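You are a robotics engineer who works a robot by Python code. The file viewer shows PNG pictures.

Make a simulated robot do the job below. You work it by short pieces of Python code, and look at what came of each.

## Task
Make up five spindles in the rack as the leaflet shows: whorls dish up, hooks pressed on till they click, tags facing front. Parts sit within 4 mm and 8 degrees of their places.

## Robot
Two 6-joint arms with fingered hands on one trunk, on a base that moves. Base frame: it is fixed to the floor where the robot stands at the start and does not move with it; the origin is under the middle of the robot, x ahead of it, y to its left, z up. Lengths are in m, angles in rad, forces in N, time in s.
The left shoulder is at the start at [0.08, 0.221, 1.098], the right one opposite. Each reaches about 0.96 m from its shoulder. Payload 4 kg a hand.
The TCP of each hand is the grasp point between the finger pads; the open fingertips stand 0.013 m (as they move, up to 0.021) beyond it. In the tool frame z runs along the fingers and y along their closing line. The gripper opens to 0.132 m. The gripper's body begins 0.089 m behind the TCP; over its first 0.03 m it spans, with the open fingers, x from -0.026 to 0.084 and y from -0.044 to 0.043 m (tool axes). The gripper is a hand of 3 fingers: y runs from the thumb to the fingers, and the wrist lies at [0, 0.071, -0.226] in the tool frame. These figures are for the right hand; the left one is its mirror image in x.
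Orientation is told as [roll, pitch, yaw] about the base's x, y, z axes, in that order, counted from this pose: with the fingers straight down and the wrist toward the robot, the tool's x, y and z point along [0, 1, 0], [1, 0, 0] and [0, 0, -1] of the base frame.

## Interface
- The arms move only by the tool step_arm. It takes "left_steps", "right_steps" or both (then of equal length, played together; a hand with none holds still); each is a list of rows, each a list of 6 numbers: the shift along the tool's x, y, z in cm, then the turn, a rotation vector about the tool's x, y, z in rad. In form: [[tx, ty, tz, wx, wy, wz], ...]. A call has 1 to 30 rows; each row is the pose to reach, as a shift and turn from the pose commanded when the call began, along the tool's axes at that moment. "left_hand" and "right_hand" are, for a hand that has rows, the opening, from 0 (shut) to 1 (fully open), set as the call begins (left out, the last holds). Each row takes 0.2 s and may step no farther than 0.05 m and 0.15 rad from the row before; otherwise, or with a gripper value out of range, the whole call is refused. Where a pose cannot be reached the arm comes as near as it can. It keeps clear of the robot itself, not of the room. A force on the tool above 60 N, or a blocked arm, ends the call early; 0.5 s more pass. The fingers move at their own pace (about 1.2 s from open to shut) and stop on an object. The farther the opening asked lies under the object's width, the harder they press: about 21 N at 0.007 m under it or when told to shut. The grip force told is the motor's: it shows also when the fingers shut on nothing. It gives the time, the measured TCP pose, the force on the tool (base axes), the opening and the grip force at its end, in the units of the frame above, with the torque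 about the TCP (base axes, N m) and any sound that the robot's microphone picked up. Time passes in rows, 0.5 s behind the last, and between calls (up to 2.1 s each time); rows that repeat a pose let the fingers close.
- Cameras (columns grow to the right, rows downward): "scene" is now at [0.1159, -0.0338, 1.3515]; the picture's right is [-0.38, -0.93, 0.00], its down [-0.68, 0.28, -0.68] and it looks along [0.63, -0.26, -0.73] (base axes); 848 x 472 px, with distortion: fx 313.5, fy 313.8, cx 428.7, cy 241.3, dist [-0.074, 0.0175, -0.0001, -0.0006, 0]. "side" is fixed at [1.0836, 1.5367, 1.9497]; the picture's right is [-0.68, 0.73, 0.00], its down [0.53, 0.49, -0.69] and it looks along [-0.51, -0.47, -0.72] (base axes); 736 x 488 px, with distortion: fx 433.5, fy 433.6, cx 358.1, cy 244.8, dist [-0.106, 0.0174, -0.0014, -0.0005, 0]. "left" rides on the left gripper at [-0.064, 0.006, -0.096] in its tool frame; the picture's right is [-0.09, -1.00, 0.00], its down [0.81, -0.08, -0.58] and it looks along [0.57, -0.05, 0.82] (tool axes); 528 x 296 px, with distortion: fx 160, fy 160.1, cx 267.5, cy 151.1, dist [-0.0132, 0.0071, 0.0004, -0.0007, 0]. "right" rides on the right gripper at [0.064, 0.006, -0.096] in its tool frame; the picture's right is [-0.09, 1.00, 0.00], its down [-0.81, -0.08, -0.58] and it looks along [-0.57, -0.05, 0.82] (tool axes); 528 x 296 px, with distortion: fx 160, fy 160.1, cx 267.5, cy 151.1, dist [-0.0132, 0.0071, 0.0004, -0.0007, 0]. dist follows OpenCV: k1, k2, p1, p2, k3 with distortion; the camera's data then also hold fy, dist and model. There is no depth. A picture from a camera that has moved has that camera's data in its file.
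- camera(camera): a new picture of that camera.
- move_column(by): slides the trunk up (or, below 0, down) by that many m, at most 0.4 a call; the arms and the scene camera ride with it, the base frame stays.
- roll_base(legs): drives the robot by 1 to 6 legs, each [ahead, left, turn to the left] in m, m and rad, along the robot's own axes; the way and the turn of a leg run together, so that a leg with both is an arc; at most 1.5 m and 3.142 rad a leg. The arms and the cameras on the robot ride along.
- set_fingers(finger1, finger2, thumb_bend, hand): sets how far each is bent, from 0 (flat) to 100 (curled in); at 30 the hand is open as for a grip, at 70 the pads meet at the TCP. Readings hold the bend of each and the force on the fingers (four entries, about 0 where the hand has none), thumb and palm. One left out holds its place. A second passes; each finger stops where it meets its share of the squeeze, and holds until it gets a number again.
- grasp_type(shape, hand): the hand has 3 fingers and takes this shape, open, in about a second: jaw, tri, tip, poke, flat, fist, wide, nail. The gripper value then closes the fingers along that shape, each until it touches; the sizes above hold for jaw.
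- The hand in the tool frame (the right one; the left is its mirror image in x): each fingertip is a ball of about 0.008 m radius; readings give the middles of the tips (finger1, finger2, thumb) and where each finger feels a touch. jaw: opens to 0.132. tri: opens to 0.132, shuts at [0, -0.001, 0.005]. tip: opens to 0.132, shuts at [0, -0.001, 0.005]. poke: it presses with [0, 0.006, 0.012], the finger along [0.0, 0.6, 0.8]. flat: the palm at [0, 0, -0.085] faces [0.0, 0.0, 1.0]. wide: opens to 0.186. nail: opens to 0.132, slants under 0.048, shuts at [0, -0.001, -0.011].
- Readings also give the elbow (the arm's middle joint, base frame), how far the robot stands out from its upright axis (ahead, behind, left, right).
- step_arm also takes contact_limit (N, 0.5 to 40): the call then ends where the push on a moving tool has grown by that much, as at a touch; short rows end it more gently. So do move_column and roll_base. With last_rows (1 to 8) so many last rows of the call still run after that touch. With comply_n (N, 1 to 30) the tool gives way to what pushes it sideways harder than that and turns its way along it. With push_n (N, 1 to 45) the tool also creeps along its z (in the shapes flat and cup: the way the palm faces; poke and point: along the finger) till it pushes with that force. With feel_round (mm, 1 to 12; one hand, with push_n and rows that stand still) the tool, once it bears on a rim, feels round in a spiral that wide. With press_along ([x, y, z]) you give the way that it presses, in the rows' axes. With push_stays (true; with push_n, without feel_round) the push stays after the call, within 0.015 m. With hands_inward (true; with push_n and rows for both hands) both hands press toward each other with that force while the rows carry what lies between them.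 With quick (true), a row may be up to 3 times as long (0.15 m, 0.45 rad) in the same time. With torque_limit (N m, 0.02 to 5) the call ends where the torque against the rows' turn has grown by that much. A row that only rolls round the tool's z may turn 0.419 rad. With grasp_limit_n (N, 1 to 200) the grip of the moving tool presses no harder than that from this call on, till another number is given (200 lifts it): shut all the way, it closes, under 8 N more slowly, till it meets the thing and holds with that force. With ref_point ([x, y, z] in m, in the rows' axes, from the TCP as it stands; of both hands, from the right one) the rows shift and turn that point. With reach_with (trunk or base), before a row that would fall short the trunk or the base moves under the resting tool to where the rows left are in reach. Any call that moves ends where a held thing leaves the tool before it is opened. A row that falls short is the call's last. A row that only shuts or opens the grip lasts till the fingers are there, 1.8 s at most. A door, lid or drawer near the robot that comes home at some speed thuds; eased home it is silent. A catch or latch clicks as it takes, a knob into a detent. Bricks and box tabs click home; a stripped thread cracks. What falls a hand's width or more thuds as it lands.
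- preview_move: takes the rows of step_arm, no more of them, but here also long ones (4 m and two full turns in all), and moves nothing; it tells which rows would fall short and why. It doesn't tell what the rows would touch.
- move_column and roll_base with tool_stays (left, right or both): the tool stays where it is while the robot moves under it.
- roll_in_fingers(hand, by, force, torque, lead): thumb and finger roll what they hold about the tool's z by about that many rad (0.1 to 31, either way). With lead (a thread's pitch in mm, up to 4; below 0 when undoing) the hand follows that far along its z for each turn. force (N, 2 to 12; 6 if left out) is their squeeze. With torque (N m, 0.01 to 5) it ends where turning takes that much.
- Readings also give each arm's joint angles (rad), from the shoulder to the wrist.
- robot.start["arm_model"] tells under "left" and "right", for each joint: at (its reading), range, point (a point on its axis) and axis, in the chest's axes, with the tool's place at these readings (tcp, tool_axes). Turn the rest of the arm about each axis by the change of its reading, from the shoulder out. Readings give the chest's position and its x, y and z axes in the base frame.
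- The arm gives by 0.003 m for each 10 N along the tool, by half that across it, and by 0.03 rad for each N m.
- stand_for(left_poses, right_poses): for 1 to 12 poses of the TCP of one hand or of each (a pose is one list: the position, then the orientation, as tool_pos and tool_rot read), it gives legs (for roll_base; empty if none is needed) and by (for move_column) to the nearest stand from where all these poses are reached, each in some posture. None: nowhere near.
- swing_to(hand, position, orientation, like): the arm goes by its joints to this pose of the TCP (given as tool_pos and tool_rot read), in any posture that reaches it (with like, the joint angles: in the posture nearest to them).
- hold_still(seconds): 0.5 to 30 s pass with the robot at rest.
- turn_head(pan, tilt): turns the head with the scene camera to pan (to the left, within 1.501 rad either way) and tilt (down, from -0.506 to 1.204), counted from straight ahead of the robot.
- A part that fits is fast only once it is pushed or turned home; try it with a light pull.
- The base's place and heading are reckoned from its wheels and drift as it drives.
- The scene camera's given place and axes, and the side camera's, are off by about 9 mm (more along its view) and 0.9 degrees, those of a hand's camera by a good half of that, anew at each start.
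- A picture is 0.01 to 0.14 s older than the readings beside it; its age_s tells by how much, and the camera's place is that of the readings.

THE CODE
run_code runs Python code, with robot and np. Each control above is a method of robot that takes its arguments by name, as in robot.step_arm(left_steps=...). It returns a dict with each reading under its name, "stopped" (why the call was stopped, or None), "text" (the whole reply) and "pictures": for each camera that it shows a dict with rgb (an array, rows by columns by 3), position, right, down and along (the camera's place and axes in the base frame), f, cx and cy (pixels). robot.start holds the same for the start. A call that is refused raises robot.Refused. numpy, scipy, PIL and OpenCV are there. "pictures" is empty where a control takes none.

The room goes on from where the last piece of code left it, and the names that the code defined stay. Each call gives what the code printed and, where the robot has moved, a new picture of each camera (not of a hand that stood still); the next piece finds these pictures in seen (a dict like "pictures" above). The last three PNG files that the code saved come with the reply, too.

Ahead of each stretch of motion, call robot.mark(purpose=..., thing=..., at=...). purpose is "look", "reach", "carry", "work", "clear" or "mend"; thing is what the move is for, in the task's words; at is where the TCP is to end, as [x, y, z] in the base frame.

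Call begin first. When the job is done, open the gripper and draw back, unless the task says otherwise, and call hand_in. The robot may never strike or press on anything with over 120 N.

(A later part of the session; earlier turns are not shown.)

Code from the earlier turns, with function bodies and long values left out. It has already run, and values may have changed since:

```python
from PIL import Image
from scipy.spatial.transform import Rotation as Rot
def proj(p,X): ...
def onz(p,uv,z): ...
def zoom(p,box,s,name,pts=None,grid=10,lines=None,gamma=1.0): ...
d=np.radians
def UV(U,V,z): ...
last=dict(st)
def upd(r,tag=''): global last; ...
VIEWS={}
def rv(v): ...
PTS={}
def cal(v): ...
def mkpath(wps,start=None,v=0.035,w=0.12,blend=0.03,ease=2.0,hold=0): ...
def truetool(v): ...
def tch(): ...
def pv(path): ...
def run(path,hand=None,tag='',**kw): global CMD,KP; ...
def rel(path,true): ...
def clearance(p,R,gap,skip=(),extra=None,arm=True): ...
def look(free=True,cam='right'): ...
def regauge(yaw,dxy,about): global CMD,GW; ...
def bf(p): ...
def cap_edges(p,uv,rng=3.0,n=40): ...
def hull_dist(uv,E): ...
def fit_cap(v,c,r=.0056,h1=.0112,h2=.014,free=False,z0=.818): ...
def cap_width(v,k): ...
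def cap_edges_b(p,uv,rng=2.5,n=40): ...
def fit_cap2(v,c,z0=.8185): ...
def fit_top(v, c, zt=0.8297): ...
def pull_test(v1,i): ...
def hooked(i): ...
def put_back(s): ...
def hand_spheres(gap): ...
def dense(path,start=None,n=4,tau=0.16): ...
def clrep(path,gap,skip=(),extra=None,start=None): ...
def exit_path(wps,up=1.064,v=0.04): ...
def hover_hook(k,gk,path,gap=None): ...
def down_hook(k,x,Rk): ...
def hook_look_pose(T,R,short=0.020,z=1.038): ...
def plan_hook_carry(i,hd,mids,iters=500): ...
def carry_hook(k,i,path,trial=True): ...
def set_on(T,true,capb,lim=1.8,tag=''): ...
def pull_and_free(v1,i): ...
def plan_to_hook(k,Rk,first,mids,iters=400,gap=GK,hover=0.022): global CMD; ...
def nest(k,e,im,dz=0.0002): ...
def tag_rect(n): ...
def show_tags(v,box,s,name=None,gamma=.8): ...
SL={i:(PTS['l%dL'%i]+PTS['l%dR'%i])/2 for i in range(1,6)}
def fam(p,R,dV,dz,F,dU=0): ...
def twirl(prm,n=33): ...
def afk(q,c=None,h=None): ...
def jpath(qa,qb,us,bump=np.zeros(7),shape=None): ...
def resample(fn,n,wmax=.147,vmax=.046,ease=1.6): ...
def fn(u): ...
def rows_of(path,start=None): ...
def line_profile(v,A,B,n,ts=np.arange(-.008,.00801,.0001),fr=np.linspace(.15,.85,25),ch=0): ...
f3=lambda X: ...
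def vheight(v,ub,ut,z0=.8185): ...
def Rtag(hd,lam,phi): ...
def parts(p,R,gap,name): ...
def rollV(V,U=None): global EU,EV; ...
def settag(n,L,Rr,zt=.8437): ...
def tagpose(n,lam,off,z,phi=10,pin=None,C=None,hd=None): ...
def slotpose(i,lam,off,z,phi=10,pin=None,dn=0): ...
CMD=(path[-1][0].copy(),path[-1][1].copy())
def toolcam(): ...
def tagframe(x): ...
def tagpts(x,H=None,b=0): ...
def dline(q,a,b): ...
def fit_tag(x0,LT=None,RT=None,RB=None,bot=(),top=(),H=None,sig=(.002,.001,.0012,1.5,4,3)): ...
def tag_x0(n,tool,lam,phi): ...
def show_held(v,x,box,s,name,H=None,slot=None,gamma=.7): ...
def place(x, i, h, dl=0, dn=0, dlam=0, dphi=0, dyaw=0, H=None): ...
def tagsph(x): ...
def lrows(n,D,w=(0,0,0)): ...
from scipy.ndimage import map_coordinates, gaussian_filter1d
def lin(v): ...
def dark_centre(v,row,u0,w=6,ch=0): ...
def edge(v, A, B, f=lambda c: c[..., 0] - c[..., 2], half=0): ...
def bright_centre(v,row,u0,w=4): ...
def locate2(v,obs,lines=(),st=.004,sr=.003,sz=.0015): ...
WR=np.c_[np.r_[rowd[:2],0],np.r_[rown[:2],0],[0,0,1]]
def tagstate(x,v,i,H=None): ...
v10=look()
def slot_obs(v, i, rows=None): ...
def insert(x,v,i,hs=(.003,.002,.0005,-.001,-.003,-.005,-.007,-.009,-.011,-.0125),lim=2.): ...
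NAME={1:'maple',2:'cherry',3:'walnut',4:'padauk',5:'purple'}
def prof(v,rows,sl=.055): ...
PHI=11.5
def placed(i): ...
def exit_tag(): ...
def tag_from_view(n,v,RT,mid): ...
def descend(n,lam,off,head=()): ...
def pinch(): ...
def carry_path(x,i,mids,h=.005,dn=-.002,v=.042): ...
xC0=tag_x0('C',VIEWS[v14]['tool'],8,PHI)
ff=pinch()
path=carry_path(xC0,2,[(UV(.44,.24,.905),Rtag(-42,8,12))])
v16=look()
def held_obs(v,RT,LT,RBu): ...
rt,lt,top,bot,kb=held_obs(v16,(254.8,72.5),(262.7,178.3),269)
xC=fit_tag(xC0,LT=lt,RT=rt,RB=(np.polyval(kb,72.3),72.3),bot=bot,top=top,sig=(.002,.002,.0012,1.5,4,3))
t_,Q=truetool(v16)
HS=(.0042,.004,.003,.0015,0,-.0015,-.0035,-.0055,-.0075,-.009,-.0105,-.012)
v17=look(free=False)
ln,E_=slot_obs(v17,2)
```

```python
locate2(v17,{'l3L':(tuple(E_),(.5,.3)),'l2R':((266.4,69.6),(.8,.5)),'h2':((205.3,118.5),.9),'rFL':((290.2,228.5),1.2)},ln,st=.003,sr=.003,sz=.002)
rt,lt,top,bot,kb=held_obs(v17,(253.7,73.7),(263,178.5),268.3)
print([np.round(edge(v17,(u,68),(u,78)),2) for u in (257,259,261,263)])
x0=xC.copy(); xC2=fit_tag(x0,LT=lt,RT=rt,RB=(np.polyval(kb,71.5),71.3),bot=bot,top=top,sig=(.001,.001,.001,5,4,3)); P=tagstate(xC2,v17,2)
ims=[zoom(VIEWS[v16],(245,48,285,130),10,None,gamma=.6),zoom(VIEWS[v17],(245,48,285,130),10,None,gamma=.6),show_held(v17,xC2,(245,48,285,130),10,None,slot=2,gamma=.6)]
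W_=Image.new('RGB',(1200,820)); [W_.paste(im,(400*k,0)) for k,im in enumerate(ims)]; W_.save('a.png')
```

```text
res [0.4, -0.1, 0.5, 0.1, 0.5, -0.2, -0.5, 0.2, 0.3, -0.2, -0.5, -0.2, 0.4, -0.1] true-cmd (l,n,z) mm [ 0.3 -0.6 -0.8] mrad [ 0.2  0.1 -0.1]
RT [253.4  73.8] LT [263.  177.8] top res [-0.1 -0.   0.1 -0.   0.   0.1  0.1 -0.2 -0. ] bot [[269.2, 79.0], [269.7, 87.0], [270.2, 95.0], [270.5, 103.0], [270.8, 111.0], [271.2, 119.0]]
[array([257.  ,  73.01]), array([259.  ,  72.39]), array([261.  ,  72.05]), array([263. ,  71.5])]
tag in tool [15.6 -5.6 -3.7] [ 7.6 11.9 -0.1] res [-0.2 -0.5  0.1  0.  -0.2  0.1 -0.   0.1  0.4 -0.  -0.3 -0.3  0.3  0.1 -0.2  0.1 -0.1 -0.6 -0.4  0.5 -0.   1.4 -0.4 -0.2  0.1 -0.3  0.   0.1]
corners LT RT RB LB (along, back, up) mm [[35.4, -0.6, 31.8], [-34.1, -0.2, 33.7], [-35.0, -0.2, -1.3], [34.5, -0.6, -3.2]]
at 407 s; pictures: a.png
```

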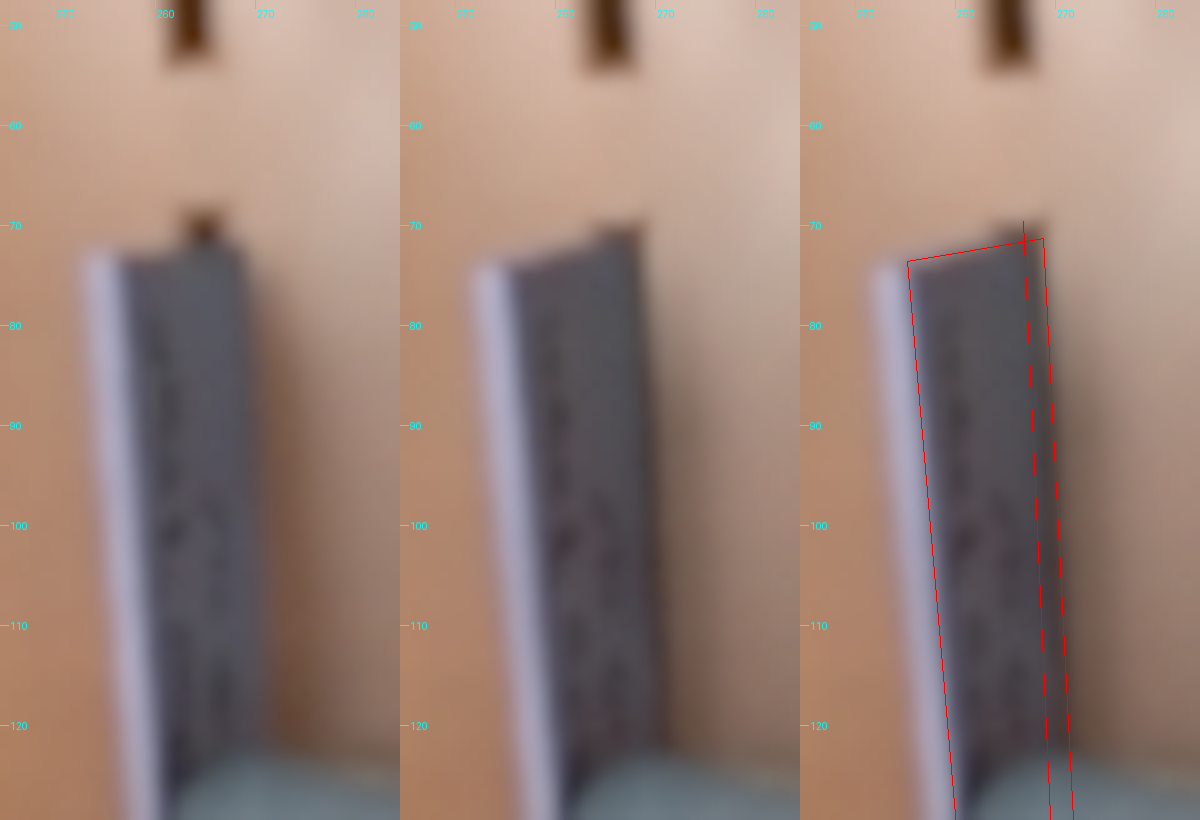

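```python
tr=truetool(v17); t_,Q=tr; fin=place(xC2,2,-.003,dn=.0003,dl=.0003); wv=Rot.from_matrix(fin[1]@Q.T).as_rotvec(); wv=WR[:,1]*(wv@WR[:,1]); print(np.degrees(wv@WR))
bc=tagpts(xC2)[2:].mean(0); B=t_+Q@bc; rows=[]
for dl,dn,dz,k in ((.0004,.0005,.0009,0),(.0006,.0008,.001,0),(.0006,.0008,.0003,0),(.0006,.0008,-.001,0),(.0006,.0008,-.0025,.2),(.0005,.0008,-.004,.5),(.0004,.0008,-.0055,.8),(.0003,.0008,-.007,1),(.0003,.0008,-.0085,1),(.0003,.0008,-.010,1)):
    Q2=rv(k*wv)@Q; rows.append((B+WR@[dl,dn,dz]-Q2@bc,Q2))
z0=CMD[0][2]; robot.mark(purpose='mend',thing='cherry tag',at=bf(rows[-2][0]))
r=run(rel(rows,tr),tag='insert 2b',contact_limit=2.); print(round(1000*(CMD[0][2]-z0),1),r['stopped']); tch()
v18=look(free=False); zoom(VIEWS[v18],(180,0,320,240),5,'a.png',gamma=.7)
```

```text
[0.     1.5482 0.    ]
[insert 2b] t 408.8 stop stopped in row 7 (right hand): the force on the tool changed | pos [0.7298 0.1067 0.8867] err mm [-1.   2.4  8.3] mrad [-16.  12.  -2.] F [0.7, 0.4, 1.2] T [-0.04, 0.04, -0.04] gap 0.0035 grip 5.0
0.0 stopped in row 7 (right hand): the force on the tool changed by as much as was asked; the commanded pose now lies on the row's line, as far along as the tool got
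touch [[0.0104, -0.0052, 0.0021], [-0.0122, -0.0047, 0.0019], [-0.001, -0.0066, 0.0026]] tips [[0.0124, 0.0008, -0.0005], [-0.0117, 0.0018, 0.0003], [-0.0006, -0.0128, 0.0052]] ff [3.2, 1.7, 0.0, 0.1, 5.2, 0.1] gap 0.0035 grip 5.0
at 409 s; pictures: scene, side, a.png
```

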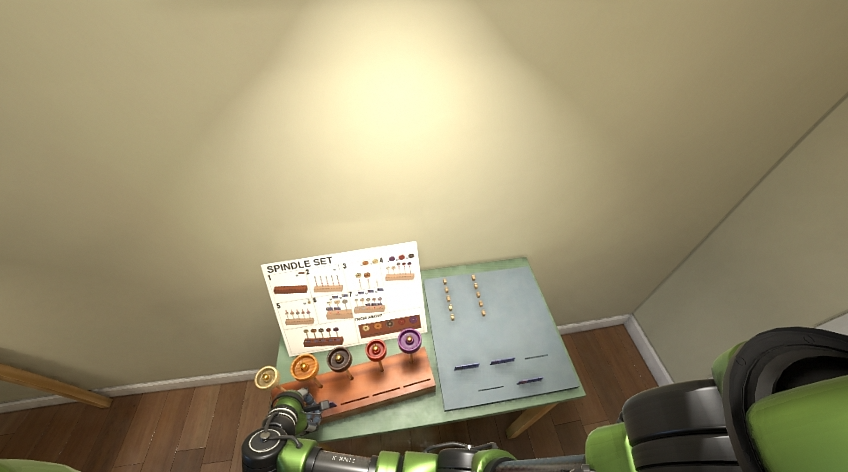

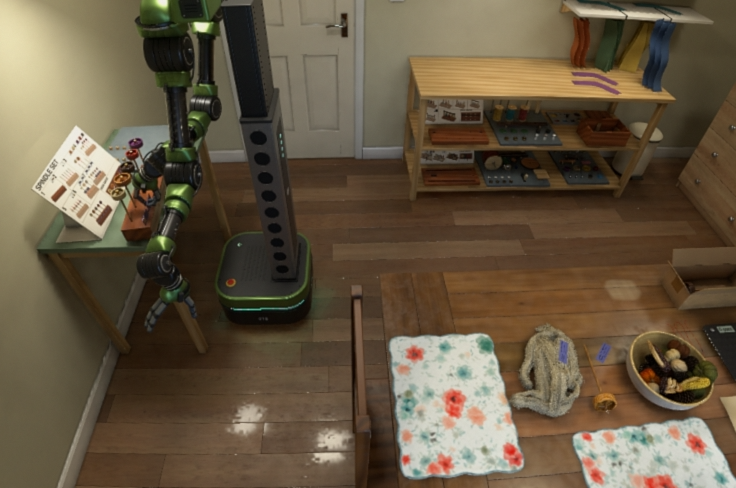

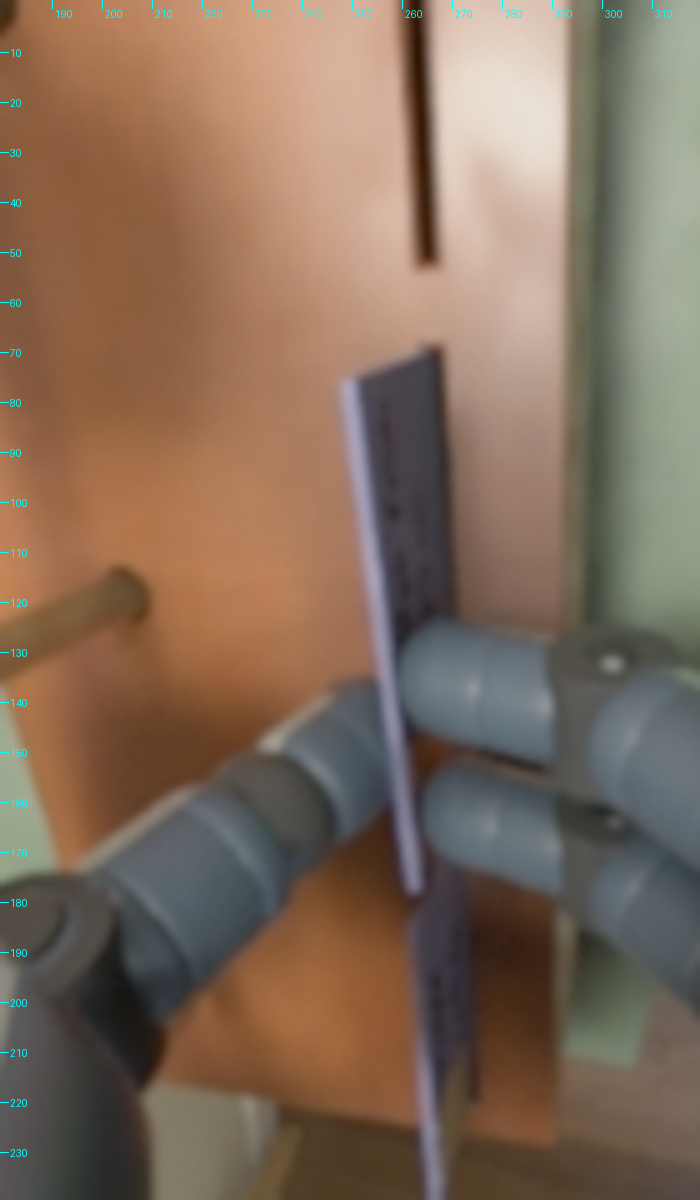

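```python
ln,E_=slot_obs(v18,2); print(E_)
locate2(v18,{'l3L':(tuple(E_),(.5,.3)),'l2R':((265.9,68.3),(.8,.5)),'h2':((204.3,118),.9),'rFL':((290.2,228.5),1.2)},ln,st=.003,sr=.01,sz=.002)
rt,lt,top,bot,kb=held_obs(v18,(249.3,75),(262.5,178.5),267)
print([np.round(edge(v18,(u,67),(u,79)),2) for u in (253,256,259,262)])
for v,u_ in ((v16,254.5),(v17,253.4),(v18,249.3)):
    ln_,E2=slot_obs(v,2); k=np.polyfit([a[1] for a in ln_],[a[0] for a in ln_],1); I=lin(v); uu=np.arange(-6,5.1,1)
    for rows in (range(44,50),range(74,82),range(104,118)):
        P=np.array([[map_coordinates(I[...,c],[np.full_like(uu,row),np.polyval(k,row)+uu],order=3) for c in (0,2)] for row in rows]).mean(0); print(v,rows,np.round(255*P).astype(int).tolist())
ims=[zoom(VIEWS[v],(244,48,278,100),12,None,gamma=.5) for v in (v16,v17,v18)]
W_=Image.new('RGB',(408*3,624)); [W_.paste(im,(408*k,0)) for k,im in enumerate(ims)]; W_.save('a.png')
s18=look(cam='scene'); zoom(VIEWS[s18],(270,380,360,440),12,'b.png',gamma=.8)
```

```text
[265.1514  52.5649]
res [0.2, -0.0, 0.5, 0.0, 0.5, -0.2, -0.4, 0.3, -0.1, 0.3, 0.0, -0.3, -0.2] true-cmd (l,n,z) mm [ 1.1 -0.5 -1.9] mrad [ 2.9  2.1 -1.4]
RT [249.   75.1] LT [262.4 177.5] top res [-0.  -0.  -0.  -0.   0.1  0.2 -0.  -0.2  0. ] bot [[268.1, 81.0], [268.8, 89.0], [269.2, 97.0], [269.6, 105.0], [270.0, 113.0]]
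[array([253.  ,  73.65]), array([256. ,  72.4]), array([259.  ,  71.25]), array([262.  ,  70.51])]
R115 range(44, 50) [[191, 190, 181, 151, 105, 63, 37, 45, 89, 141, 178, 191], [128, 129, 121, 93, 53, 20, 3, 12, 49, 94, 126, 137]]
R115 range(74, 82) [[43, 43, 45, 46, 45, 44, 44, 43, 43, 45, 58, 78], [47, 46, 48, 50, 50, 50, 50, 50, 49, 46, 47, 53]]
R115 range(104, 118) [[35, 35, 36, 39, 37, 34, 35, 38, 41, 45, 52, 59], [43, 39, 40, 43, 42, 39, 41, 44, 44, 41, 36, 30]]
R116 range(44, 50) [[195, 193, 178, 143, 95, 53, 33, 48, 93, 146, 183, 196], [133, 130, 116, 84, 45, 15, 3, 17, 54, 100, 133, 144]]
R116 range(74, 82) [[43, 43, 42, 41, 40, 39, 38, 39, 57, 92, 114, 123], [42, 43, 44, 44, 44, 43, 41, 35, 42, 64, 78, 82]]
R116 range(104, 118) [[35, 37, 36, 32, 32, 33, 33, 31, 33, 45, 58, 64], [35, 37, 36, 32, 32, 34, 34, 28, 23, 26, 32, 35]]
R117 range(44, 50) [[200, 198, 182, 143, 94, 55, 35, 53, 99, 151, 186, 199], [135, 133, 118, 82, 42, 14, 3, 18, 56, 100, 131, 143]]
R117 range(74, 82) [[42, 42, 41, 40, 38, 36, 32, 39, 72, 114, 137, 143], [43, 44, 44, 44, 43, 39, 29, 24, 44, 74, 91, 93]]
R117 range(104, 118) [[39, 36, 33, 34, 34, 33, 31, 34, 49, 69, 81, 86], [40, 37, 35, 36, 36, 34, 29, 25, 30, 40, 46, 48]]
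at 409 s; pictures: a.png, b.png
```

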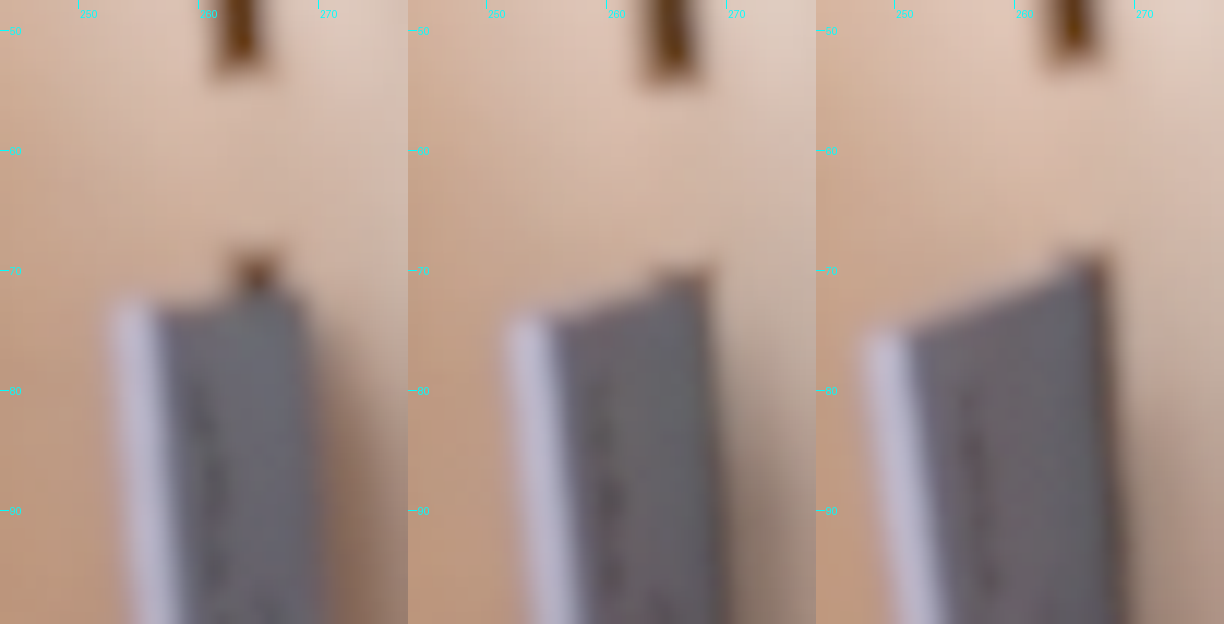

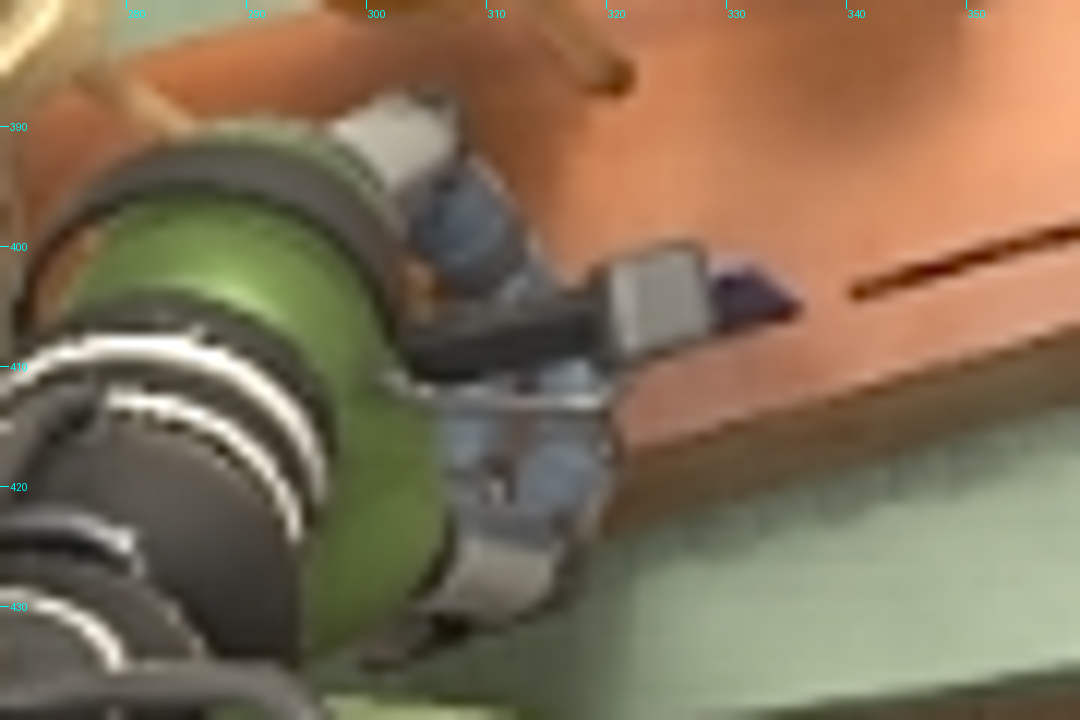

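```python
ln_,E2=slot_obs(v18,2); k=np.polyfit([a[1] for a in ln_],[a[0] for a in ln_],1)
bot=[(np.polyval(k,row)+.2,row) for row in (76,80)]+[(np.polyval(k,row)+.2,row) for row in (108,116)]
xC3=fit_tag(xC2,LT=lt,RT=rt,RB=(np.polyval(k,69.3)+.2,69.3),bot=bot,top=top,sig=(.001,.001,.001,6,8,4)); P=tagstate(xC3,v18,2)
t_,Q=truetool(v18); Tp=np.array(last['right_fingertips']); print(np.round(1000*(t_+Tp@Q.T-SL[2])@WR,1))
print('M tag now:',[np.round(1000*(onz(cal(v18),uv,z)-SL[1])@WR,1) for uv,z in (((262,187),.8877),((266.3,239.5),.8877),((274.3,220),.8617))])
print(clearance(t_,Q,.016,skip=('rack','t1'),arm=False))
```

```text
tag in tool [15.4 -7.  -4.4] [ 4.5 11.9  0.6] res [-0.4 -0.7  0.3  0.1 -1.2  0.2  1.   0.7 -1.2 -1.8  0.3  0.2  0.2  0.1 -0.2 -0.7 -0.1  0.4 -0.3  0.5 -0.3 -1.4 -0.7 -0.5 -0.   0.2]
corners LT RT RB LB (along, back, up) mm [[36.5, 0.4, 29.8], [-32.7, 1.5, 35.2], [-35.5, 1.5, 0.3], [33.8, 0.3, -5.1]]
[[ 4.  -5.9 26.7]
 [27.6 -6.9 21.9]
 [16.5  8.4 21.9]]
M tag now: [array([-33. ,   2.2,  26. ]), array([32.5,  2.3, 26. ]), array([34.5, -0.9,  0. ])]
(np.float64(0.01600336412525931), 'wC')
at 409 s; pictures: none, as the robot has not moved
```

```python
tr=truetool(v18); t_,Q=tr
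rows=[(t_+WR@[0,dn,dz],Q) for dn,dz in ((-.0002,.0015),(-.0006,.003),(-.0006,.003))]
robot.mark(purpose='mend',thing='cherry tag',at=bf(place(xC,2,-.009)[0]))
r=run(rel(rows,tr),tag='unload'); tch()
v19=look(free=False); ln,E_=slot_obs(v19,2); print(E_)
zoom(VIEWS[v19],(180,0,320,240),5,'a.png',gamma=.7); zoom(VIEWS[v19],(244,48,280,130),12,'b.png',gamma=.5)
```

```text
[unload] t 409.7 stop  | pos [0.7273 0.1044 0.89  ] err mm [-2.7 -1.1 -1. ] mrad [ 8. -8. -2.] F [0.7, -0.6, -1.3] T [0.0, 0.01, 0.01] gap 0.0036 grip 6.3
touch [[0.0119, -0.0041, 0.0011], [-0.0114, -0.0051, 0.0025], [0.0003, -0.0069, 0.0045]] tips [[0.012, 0.0017, 0.0012], [-0.0121, 0.001, -0.0003], [-0.0005, -0.0121, 0.0049]] ff [2.4, 3.1, 0.1, 0.0, 6.1, 0.0] gap 0.0036 grip 6.3
[265.0713  54.9387]
at 410 s; pictures: scene, side, a.png, b.png
```

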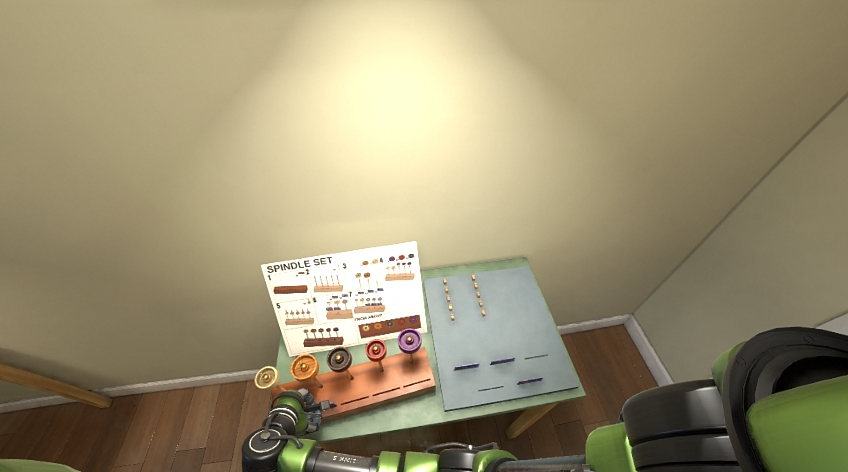

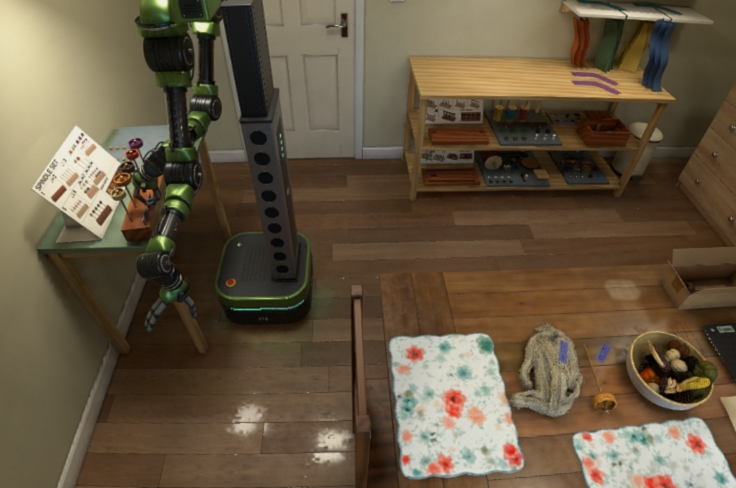

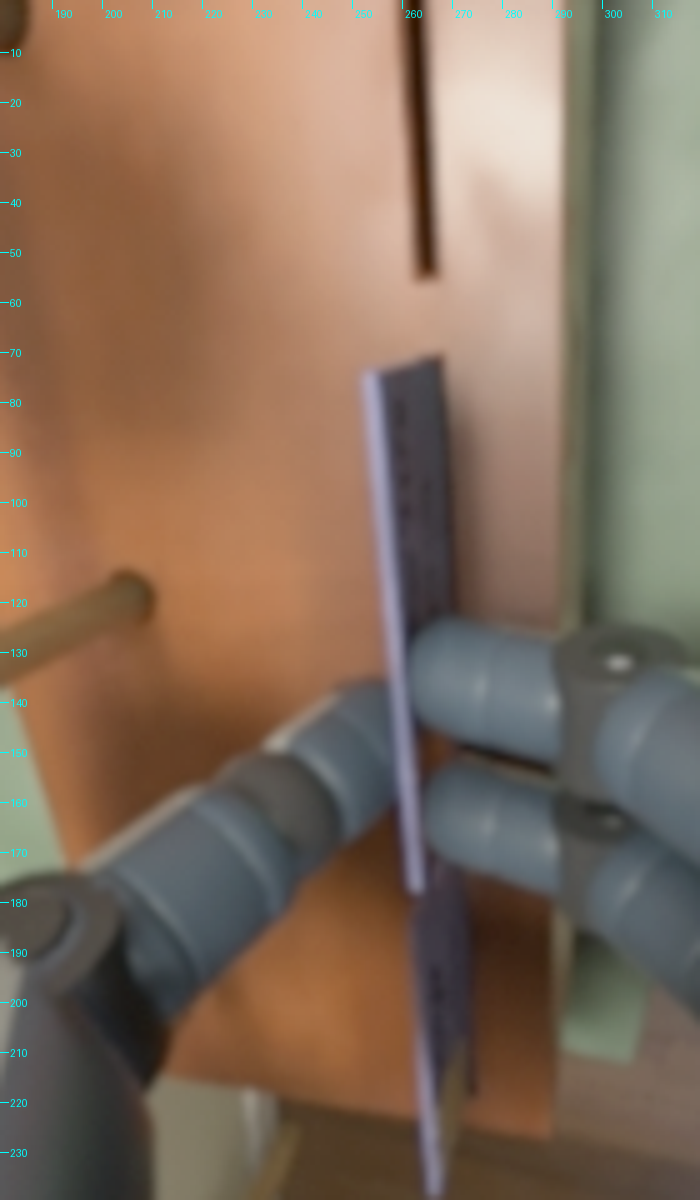

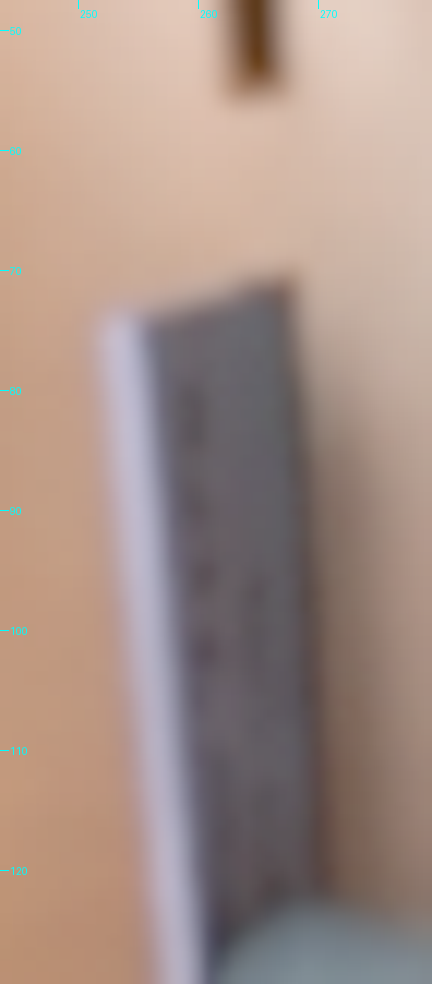

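```python
locate2(v19,{'l3L':(tuple(E_),(.5,.3)),'h2':((205,118.4),.9),'rFL':((290,227.3),1.2)},ln,st=.003,sr=.01,sz=.002)
rt,lt,top,bot,kb=held_obs(v19,(253.6,73.5),(262.7,178.5),267.8)
print([np.round(edge(v19,(u,67),(u,79)),2) for u in (257,259,261,263,265,267)],'slot end',proj(cal(v19),PTS['l2R']))
def face_prof(v,i,rowsets=((74,82),(88,98),(104,118))):
    ln_,E2=slot_obs(v,i); k=np.polyfit([a[1] for a in ln_],[a[0] for a in ln_],1); I=lin(v); uu=np.arange(-3,6.1,1); print('offsets',uu)
    for rows in ((int(E2[1])-11,int(E2[1])-5),)+rowsets:
        P=np.array([[map_coordinates(I[...,c],[np.full_like(uu,row),np.polyval(k,row)+uu],order=3) for c in (0,2)] for row in range(*rows)]).mean(0); print(rows,np.round(255*P).astype(int).tolist())
    return k
k=face_prof(v19,2)
print('M at insertion:'); face_prof(v10,1,((82,90),(104,118)))
for o in (.7,1.2):
    bot=[(np.polyval(k,row)+o,row) for row in (76,80,108,116)]
    xC4=fit_tag(xC2,LT=lt,RT=rt,RB=(np.polyval(k,70.7)+o,70.7),bot=bot,top=top,sig=(.001,.001,.001,6,8,4)); P=tagstate(xC4,v19,2)
```

```text
res [0.3, -0.1, 1.0, 0.0, -0.5, 0.1, 0.2, 0.2, -0.0, -0.3, -0.4, 0.1] true-cmd (l,n,z) mm [ 0.8  0.2 -1.6] mrad [ 3.9  1.9 -1.8]
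RT [253.5  73.6] LT [262.8 177.7] top res [-0.   0.  -0.  -0.   0.   0.2  0.  -0.2 -0. ] bot [[268.6, 79.0], [269.3, 87.0], [269.7, 95.0], [270.0, 103.0], [270.3, 111.0], [270.6, 119.0]]
[array([257.  ,  73.03]), array([259.  ,  72.37]), array([261.  ,  71.88]), array([263.  ,  71.38]), array([265.  ,  71.11]), array([267.  ,  71.58])] slot end [266.2568  70.2051]
offsets [-3. -2. -1.  0.  1.  2.  3.  4.  5.  6.]
(43, 49) [[150, 97, 54, 35, 52, 100, 155, 193, 207, 209], [91, 47, 15, 3, 19, 60, 107, 140, 153, 155]]
(74, 82) [[43, 42, 41, 40, 43, 63, 95, 116, 124, 129], [46, 45, 44, 40, 36, 45, 65, 78, 82, 85]]
(88, 98) [[39, 37, 37, 36, 33, 36, 51, 63, 70, 77], [38, 38, 39, 37, 31, 25, 31, 37, 41, 45]]
(104, 118) [[36, 35, 35, 34, 31, 34, 47, 57, 62, 67], [36, 35, 36, 34, 26, 21, 25, 29, 31, 35]]
M at insertion:
offsets [-3. -2. -1.  0.  1.  2.  3.  4.  5.  6.]
(53, 59) [[152, 106, 60, 39, 60, 109, 155, 181, 187, 188], [93, 56, 21, 6, 25, 64, 101, 123, 130, 131]]
(82, 90) [[50, 50, 50, 50, 54, 75, 105, 124, 131, 135], [59, 59, 57, 52, 45, 50, 66, 77, 82, 85]]
(104, 118) [[40, 43, 45, 44, 40, 45, 59, 70, 76, 81], [45, 49, 51, 47, 36, 29, 33, 38, 41, 44]]
tag in tool [15.8 -5.7 -4. ] [ 7.   9.1 -0.8] res [-0.1 -0.6  0.   0.1 -0.   0.2  0.1  0.  -0.  -0.   0.2 -0.2  0.1  0.1 -0.1 -0.7 -0.1  0.5 -0.   0.9  0.1 -0.  -0.3 -0.1 -0.4 -0.2]
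corners LT RT RB LB (along, back, up) mm [[34.9, -0.9, 33.2], [-34.6, -1.0, 35.5], [-35.7, 0.6, 0.6], [33.7, 0.7, -1.8]]
tag in tool [15.8 -5.7 -3.9] [ 7.   9.7 -0.7] res [-0.1 -0.7  0.   0.1  0.   0.2  0.   0.   0.   0.   0.1 -0.2  0.1  0.1 -0.1 -0.7 -0.1  0.5  0.   1.1  0.1 -0.  -0.2 -0.1 -0.3 -0.1]
corners LT RT RB LB (along, back, up) mm [[34.9, -0.9, 33.1], [-34.5, -0.9, 35.5], [-35.7, 0.3, 0.5], [33.7, 0.3, -1.8]]
at 410 s; pictures: none, as the robot has not moved
```

```python
tr=truetool(v19); t_,Q=tr; wv=d(2.0)*WR[:,1]
bc=tagpts(xC4)[2:].mean(0); B=t_+Q@bc; rows=[]
for dl,dn,dz,k in ((.0008,-.0001,.0002,0),(.001,-.0001,-.0002,0),(.001,-.0001,-.0012,0),(.001,-.0001,-.0025,0),(.001,-.0001,-.004,.3),(.001,-.0001,-.0055,.6),(.001,-.0001,-.007,.9),(.001,-.0001,-.0085,1),(.001,-.0001,-.010,1),(.001,-.0001,-.0115,1)):
    Q2=rv(k*wv)@Q; rows.append((B+WR@[dl,dn,dz]-Q2@bc,Q2))
print(np.round(1000*(rows[-1][0]+tagpts(xC4)@rows[-1][1].T-SL[2])@WR,1))
z0=CMD[0][2]; robot.mark(purpose='carry',thing='cherry tag',at=bf(rows[-3][0]))
r=run(rel(rows,tr),tag='insert 2c',contact_limit=2.); print(round(1000*(CMD[0][2]-z0),1),r['stopped']); tch()
v20=look(free=False); zoom(VIEWS[v20],(180,0,320,250),5,'a.png',gamma=.7)
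```

```text
[[ 34.7  -1.   22.9]
 [-34.8  -1.   22.8]
 [-34.7   0.2 -12.2]
 [ 34.8   0.2 -12.1]]
[insert 2c] t 412.4 stop stopped in row 10 (right hand): the force on the tool change | pos [0.7302 0.1068 0.8813] err mm [1.3 1.5 2.1] mrad [ 7. -8. -1.] F [0.2, -0.1, 0.6] T [0.02, 0.0, -0.02] gap 0.0037 grip 4.9
-8.8 stopped in row 10 (right hand): the force on the tool changed by as much as was asked; the commanded pose now lies on the row's line, as far along as the tool got
touch [[0.0123, -0.0038, 0.0023], [-0.0109, -0.0035, 0.0024], [-0.0002, -0.0056, 0.0027]] tips [[0.012, 0.0017, 0.0012], [-0.0121, 0.0021, 0.0014], [-0.0005, -0.0121, 0.0049]] ff [2.2, 2.5, 0.1, 0.0, 4.8, 0.0] gap 0.0037 grip 4.9
at 412 s; pictures: scene, right, side, a.png
```

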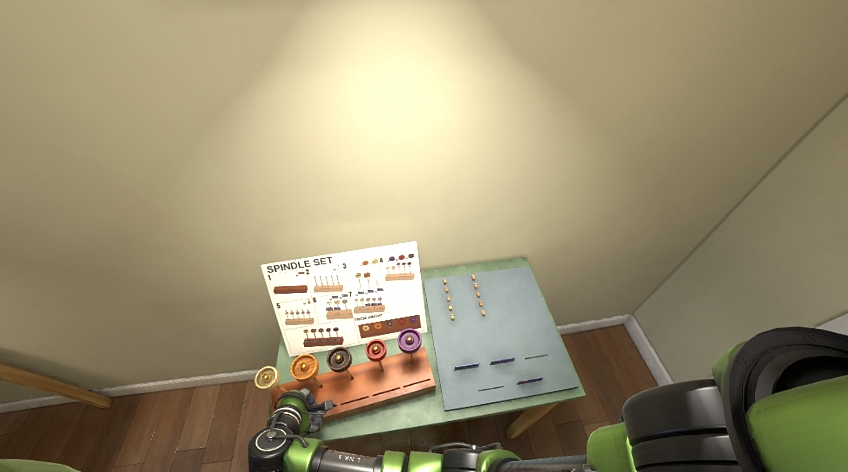

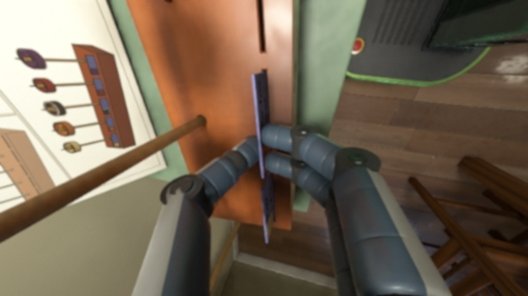

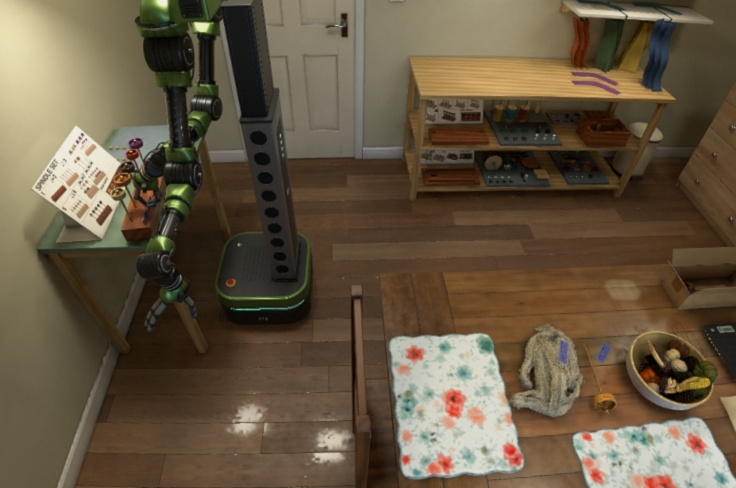

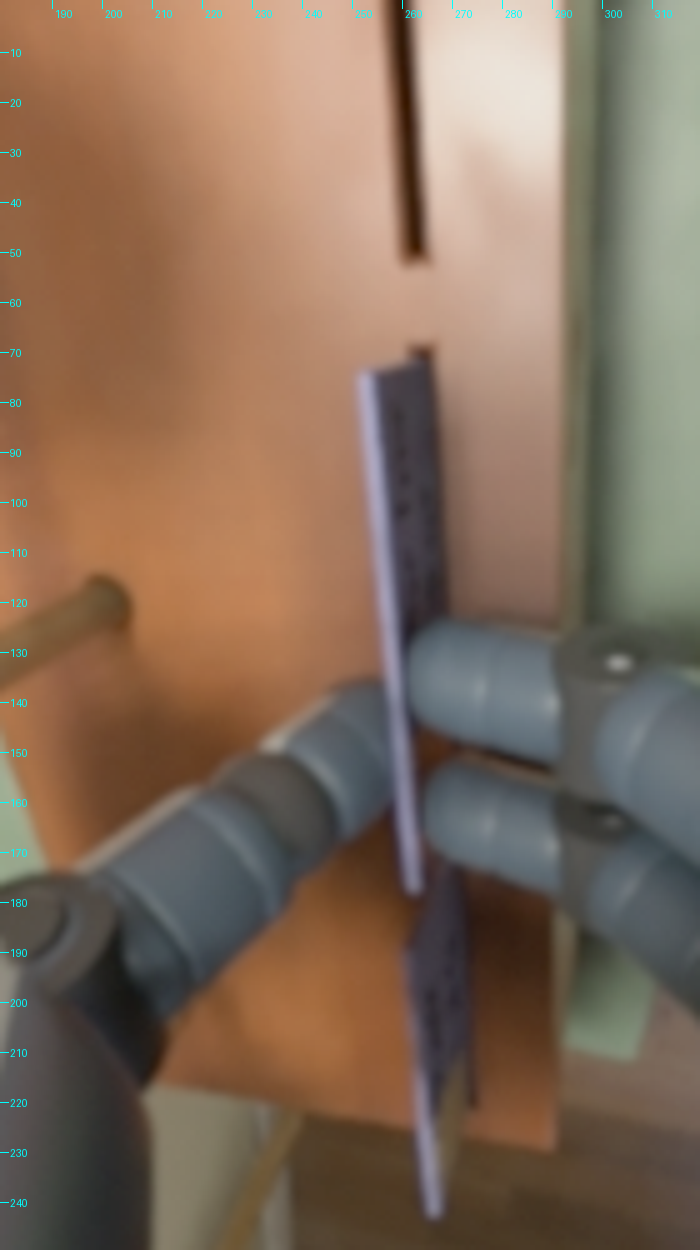

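```python
ln,E_=slot_obs(v20,2)
locate2(v20,{'l3L':(tuple(E_),(.5,.3)),'l2R':((263.8,68.6),(.8,.5)),'h2':((200.6,120),.9),'rFL':((290.8,229.5),1.2)},ln,st=.003,sr=.01,sz=.002); P=tagstate(xC4,v20,2)
def release(i):
    robot.mark(purpose='clear',thing=NAME[i]+' tag',at=bf(exit_tag()[-1][0]))
    r=upd(robot.set_fingers(finger1=72,finger2=72,thumb_bend=61,hand='right'),'release'); last.pop('right_touch',None); print(r['right_bend'],r['right_mean force']); tch(); placed(i); return r['right_finger forces']
assert P[:2,2].max()<28
ff=release(2); assert max(ff)<.6
hW=tagpose('W',10,.015,.878,phi=PHI); e_=exit_tag()
path=e_+mkpath([(UV(.42,.50,.915),Rtag(-37,9,14)),(UV(.452,.28,.91),Rtag(-42,10,12)),hW],start=e_[-1],v=.045,w=.1,blend=.06,ease=2.,hold=1)
c=clrep(path,.02); txt=pv(path); print(txt)
v21=look(free=False); zoom(VIEWS[v21],(200,30,320,250),5,'a.png',gamma=.7)
```

```text
res [0.4, 0.1, 0.4, -0.3, 0.5, -0.1, -0.8, 0.4, 0.2, -0.2, -0.4, 0.1, 0.0] true-cmd (l,n,z) mm [ 1.1  1.2 -0.8] mrad [ 2.9  3.4 -2.1]
corners LT RT RB LB (along, back, up) mm [[35.1, -0.0, 25.8], [-34.4, -0.1, 25.5], [-34.3, 1.1, -9.4], [35.2, 1.2, -9.2]]
[72.0, 72.0, 61.0] [-0.12, 0.1, 0.35]
touch None tips [[0.0122, 0.0042, 0.0025], [-0.0121, 0.0033, 0.0018], [0.0, -0.0237, 0.0043]] ff [0.0, 0.0, 0.1, 0.0, 0.0, 0.0] gap 0.0155 grip 0.0
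-1rack 1t2 1t2 4t2 8t2 11wC 11wC 18wC 22wW 26wW 27wR 23wP 22wP 25rack 26rack 23tW 23tW | margin 0.44 elbow -0.044 rows 17
every row is in reach
at 413 s; pictures: scene, right, side, a.png
```

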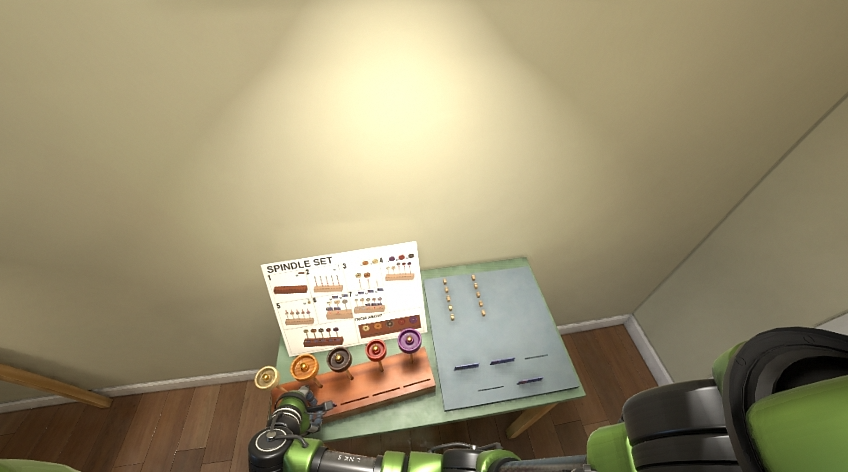

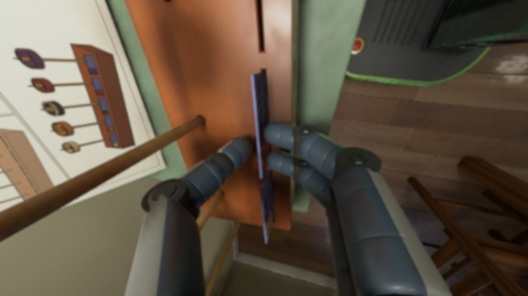

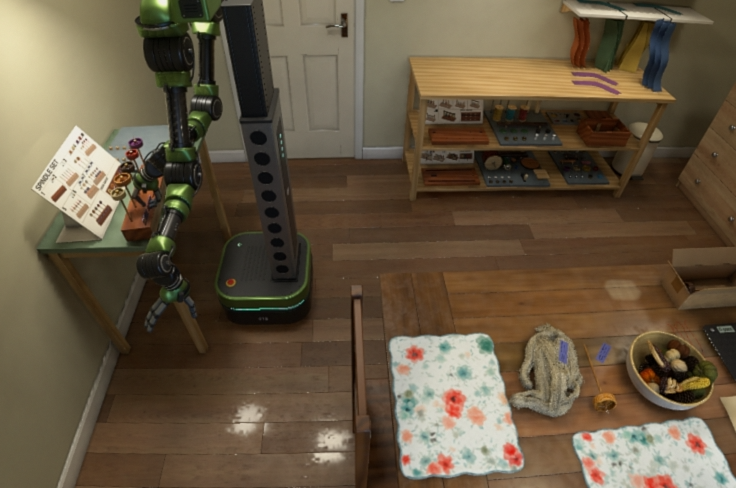

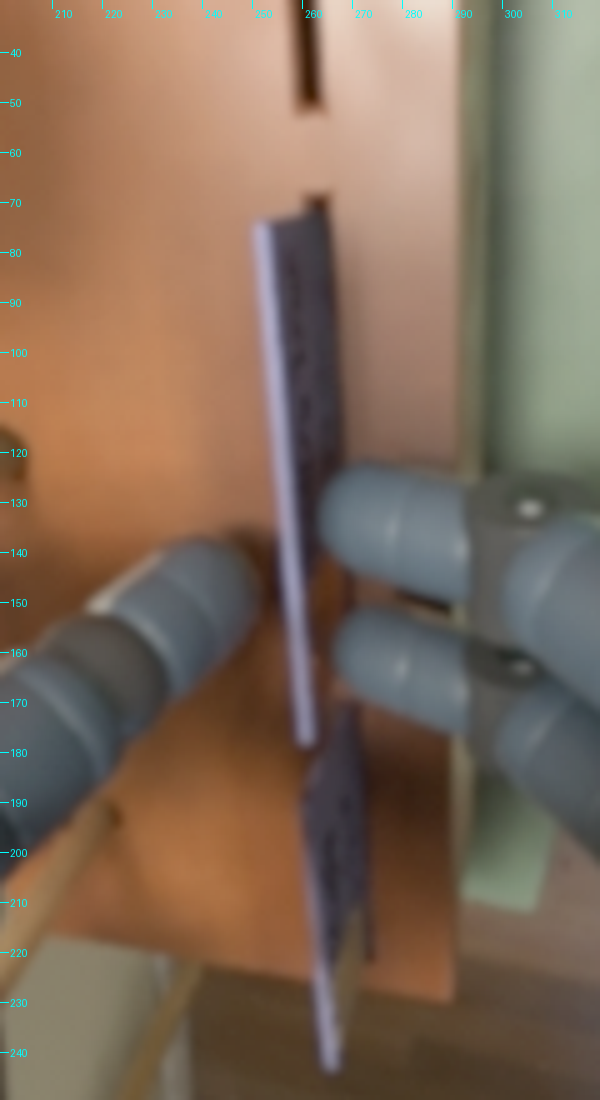

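```python
pW=tagpose('W',10,.015,.8355,phi=PHI)
robot.mark(purpose='reach',thing='walnut tag',at=bf(pW[0]))
r=run(path,tag='to W'); tch()
v22=look(); show_tags(v22,(200,0,330,230),5,'a.png'); s22=look(cam='scene'); zoom(VIEWS[s22],(250,330,470,450),6,'b.png')
```

```text
[to W] t 417.2 stop  | pos [ 0.5066 -0.2197  0.8746] err mm [-0.5  0.3 -4.4] mrad [ 11. -10.   2.] F [-0.3, -0.7, 0.5] T [-0.01, 0.03, -0.03] gap 0.0158 grip 0.0
touch None tips [[0.0122, 0.0042, 0.0025], [-0.0119, 0.004, 0.0026], [0.0, -0.0237, 0.0043]] ff [0.0, 0.0, 0.0, 0.1, 0.0, 0.1] gap 0.0158 grip 0.0
at 417 s; pictures: scene, right, side, a.png, b.png
```

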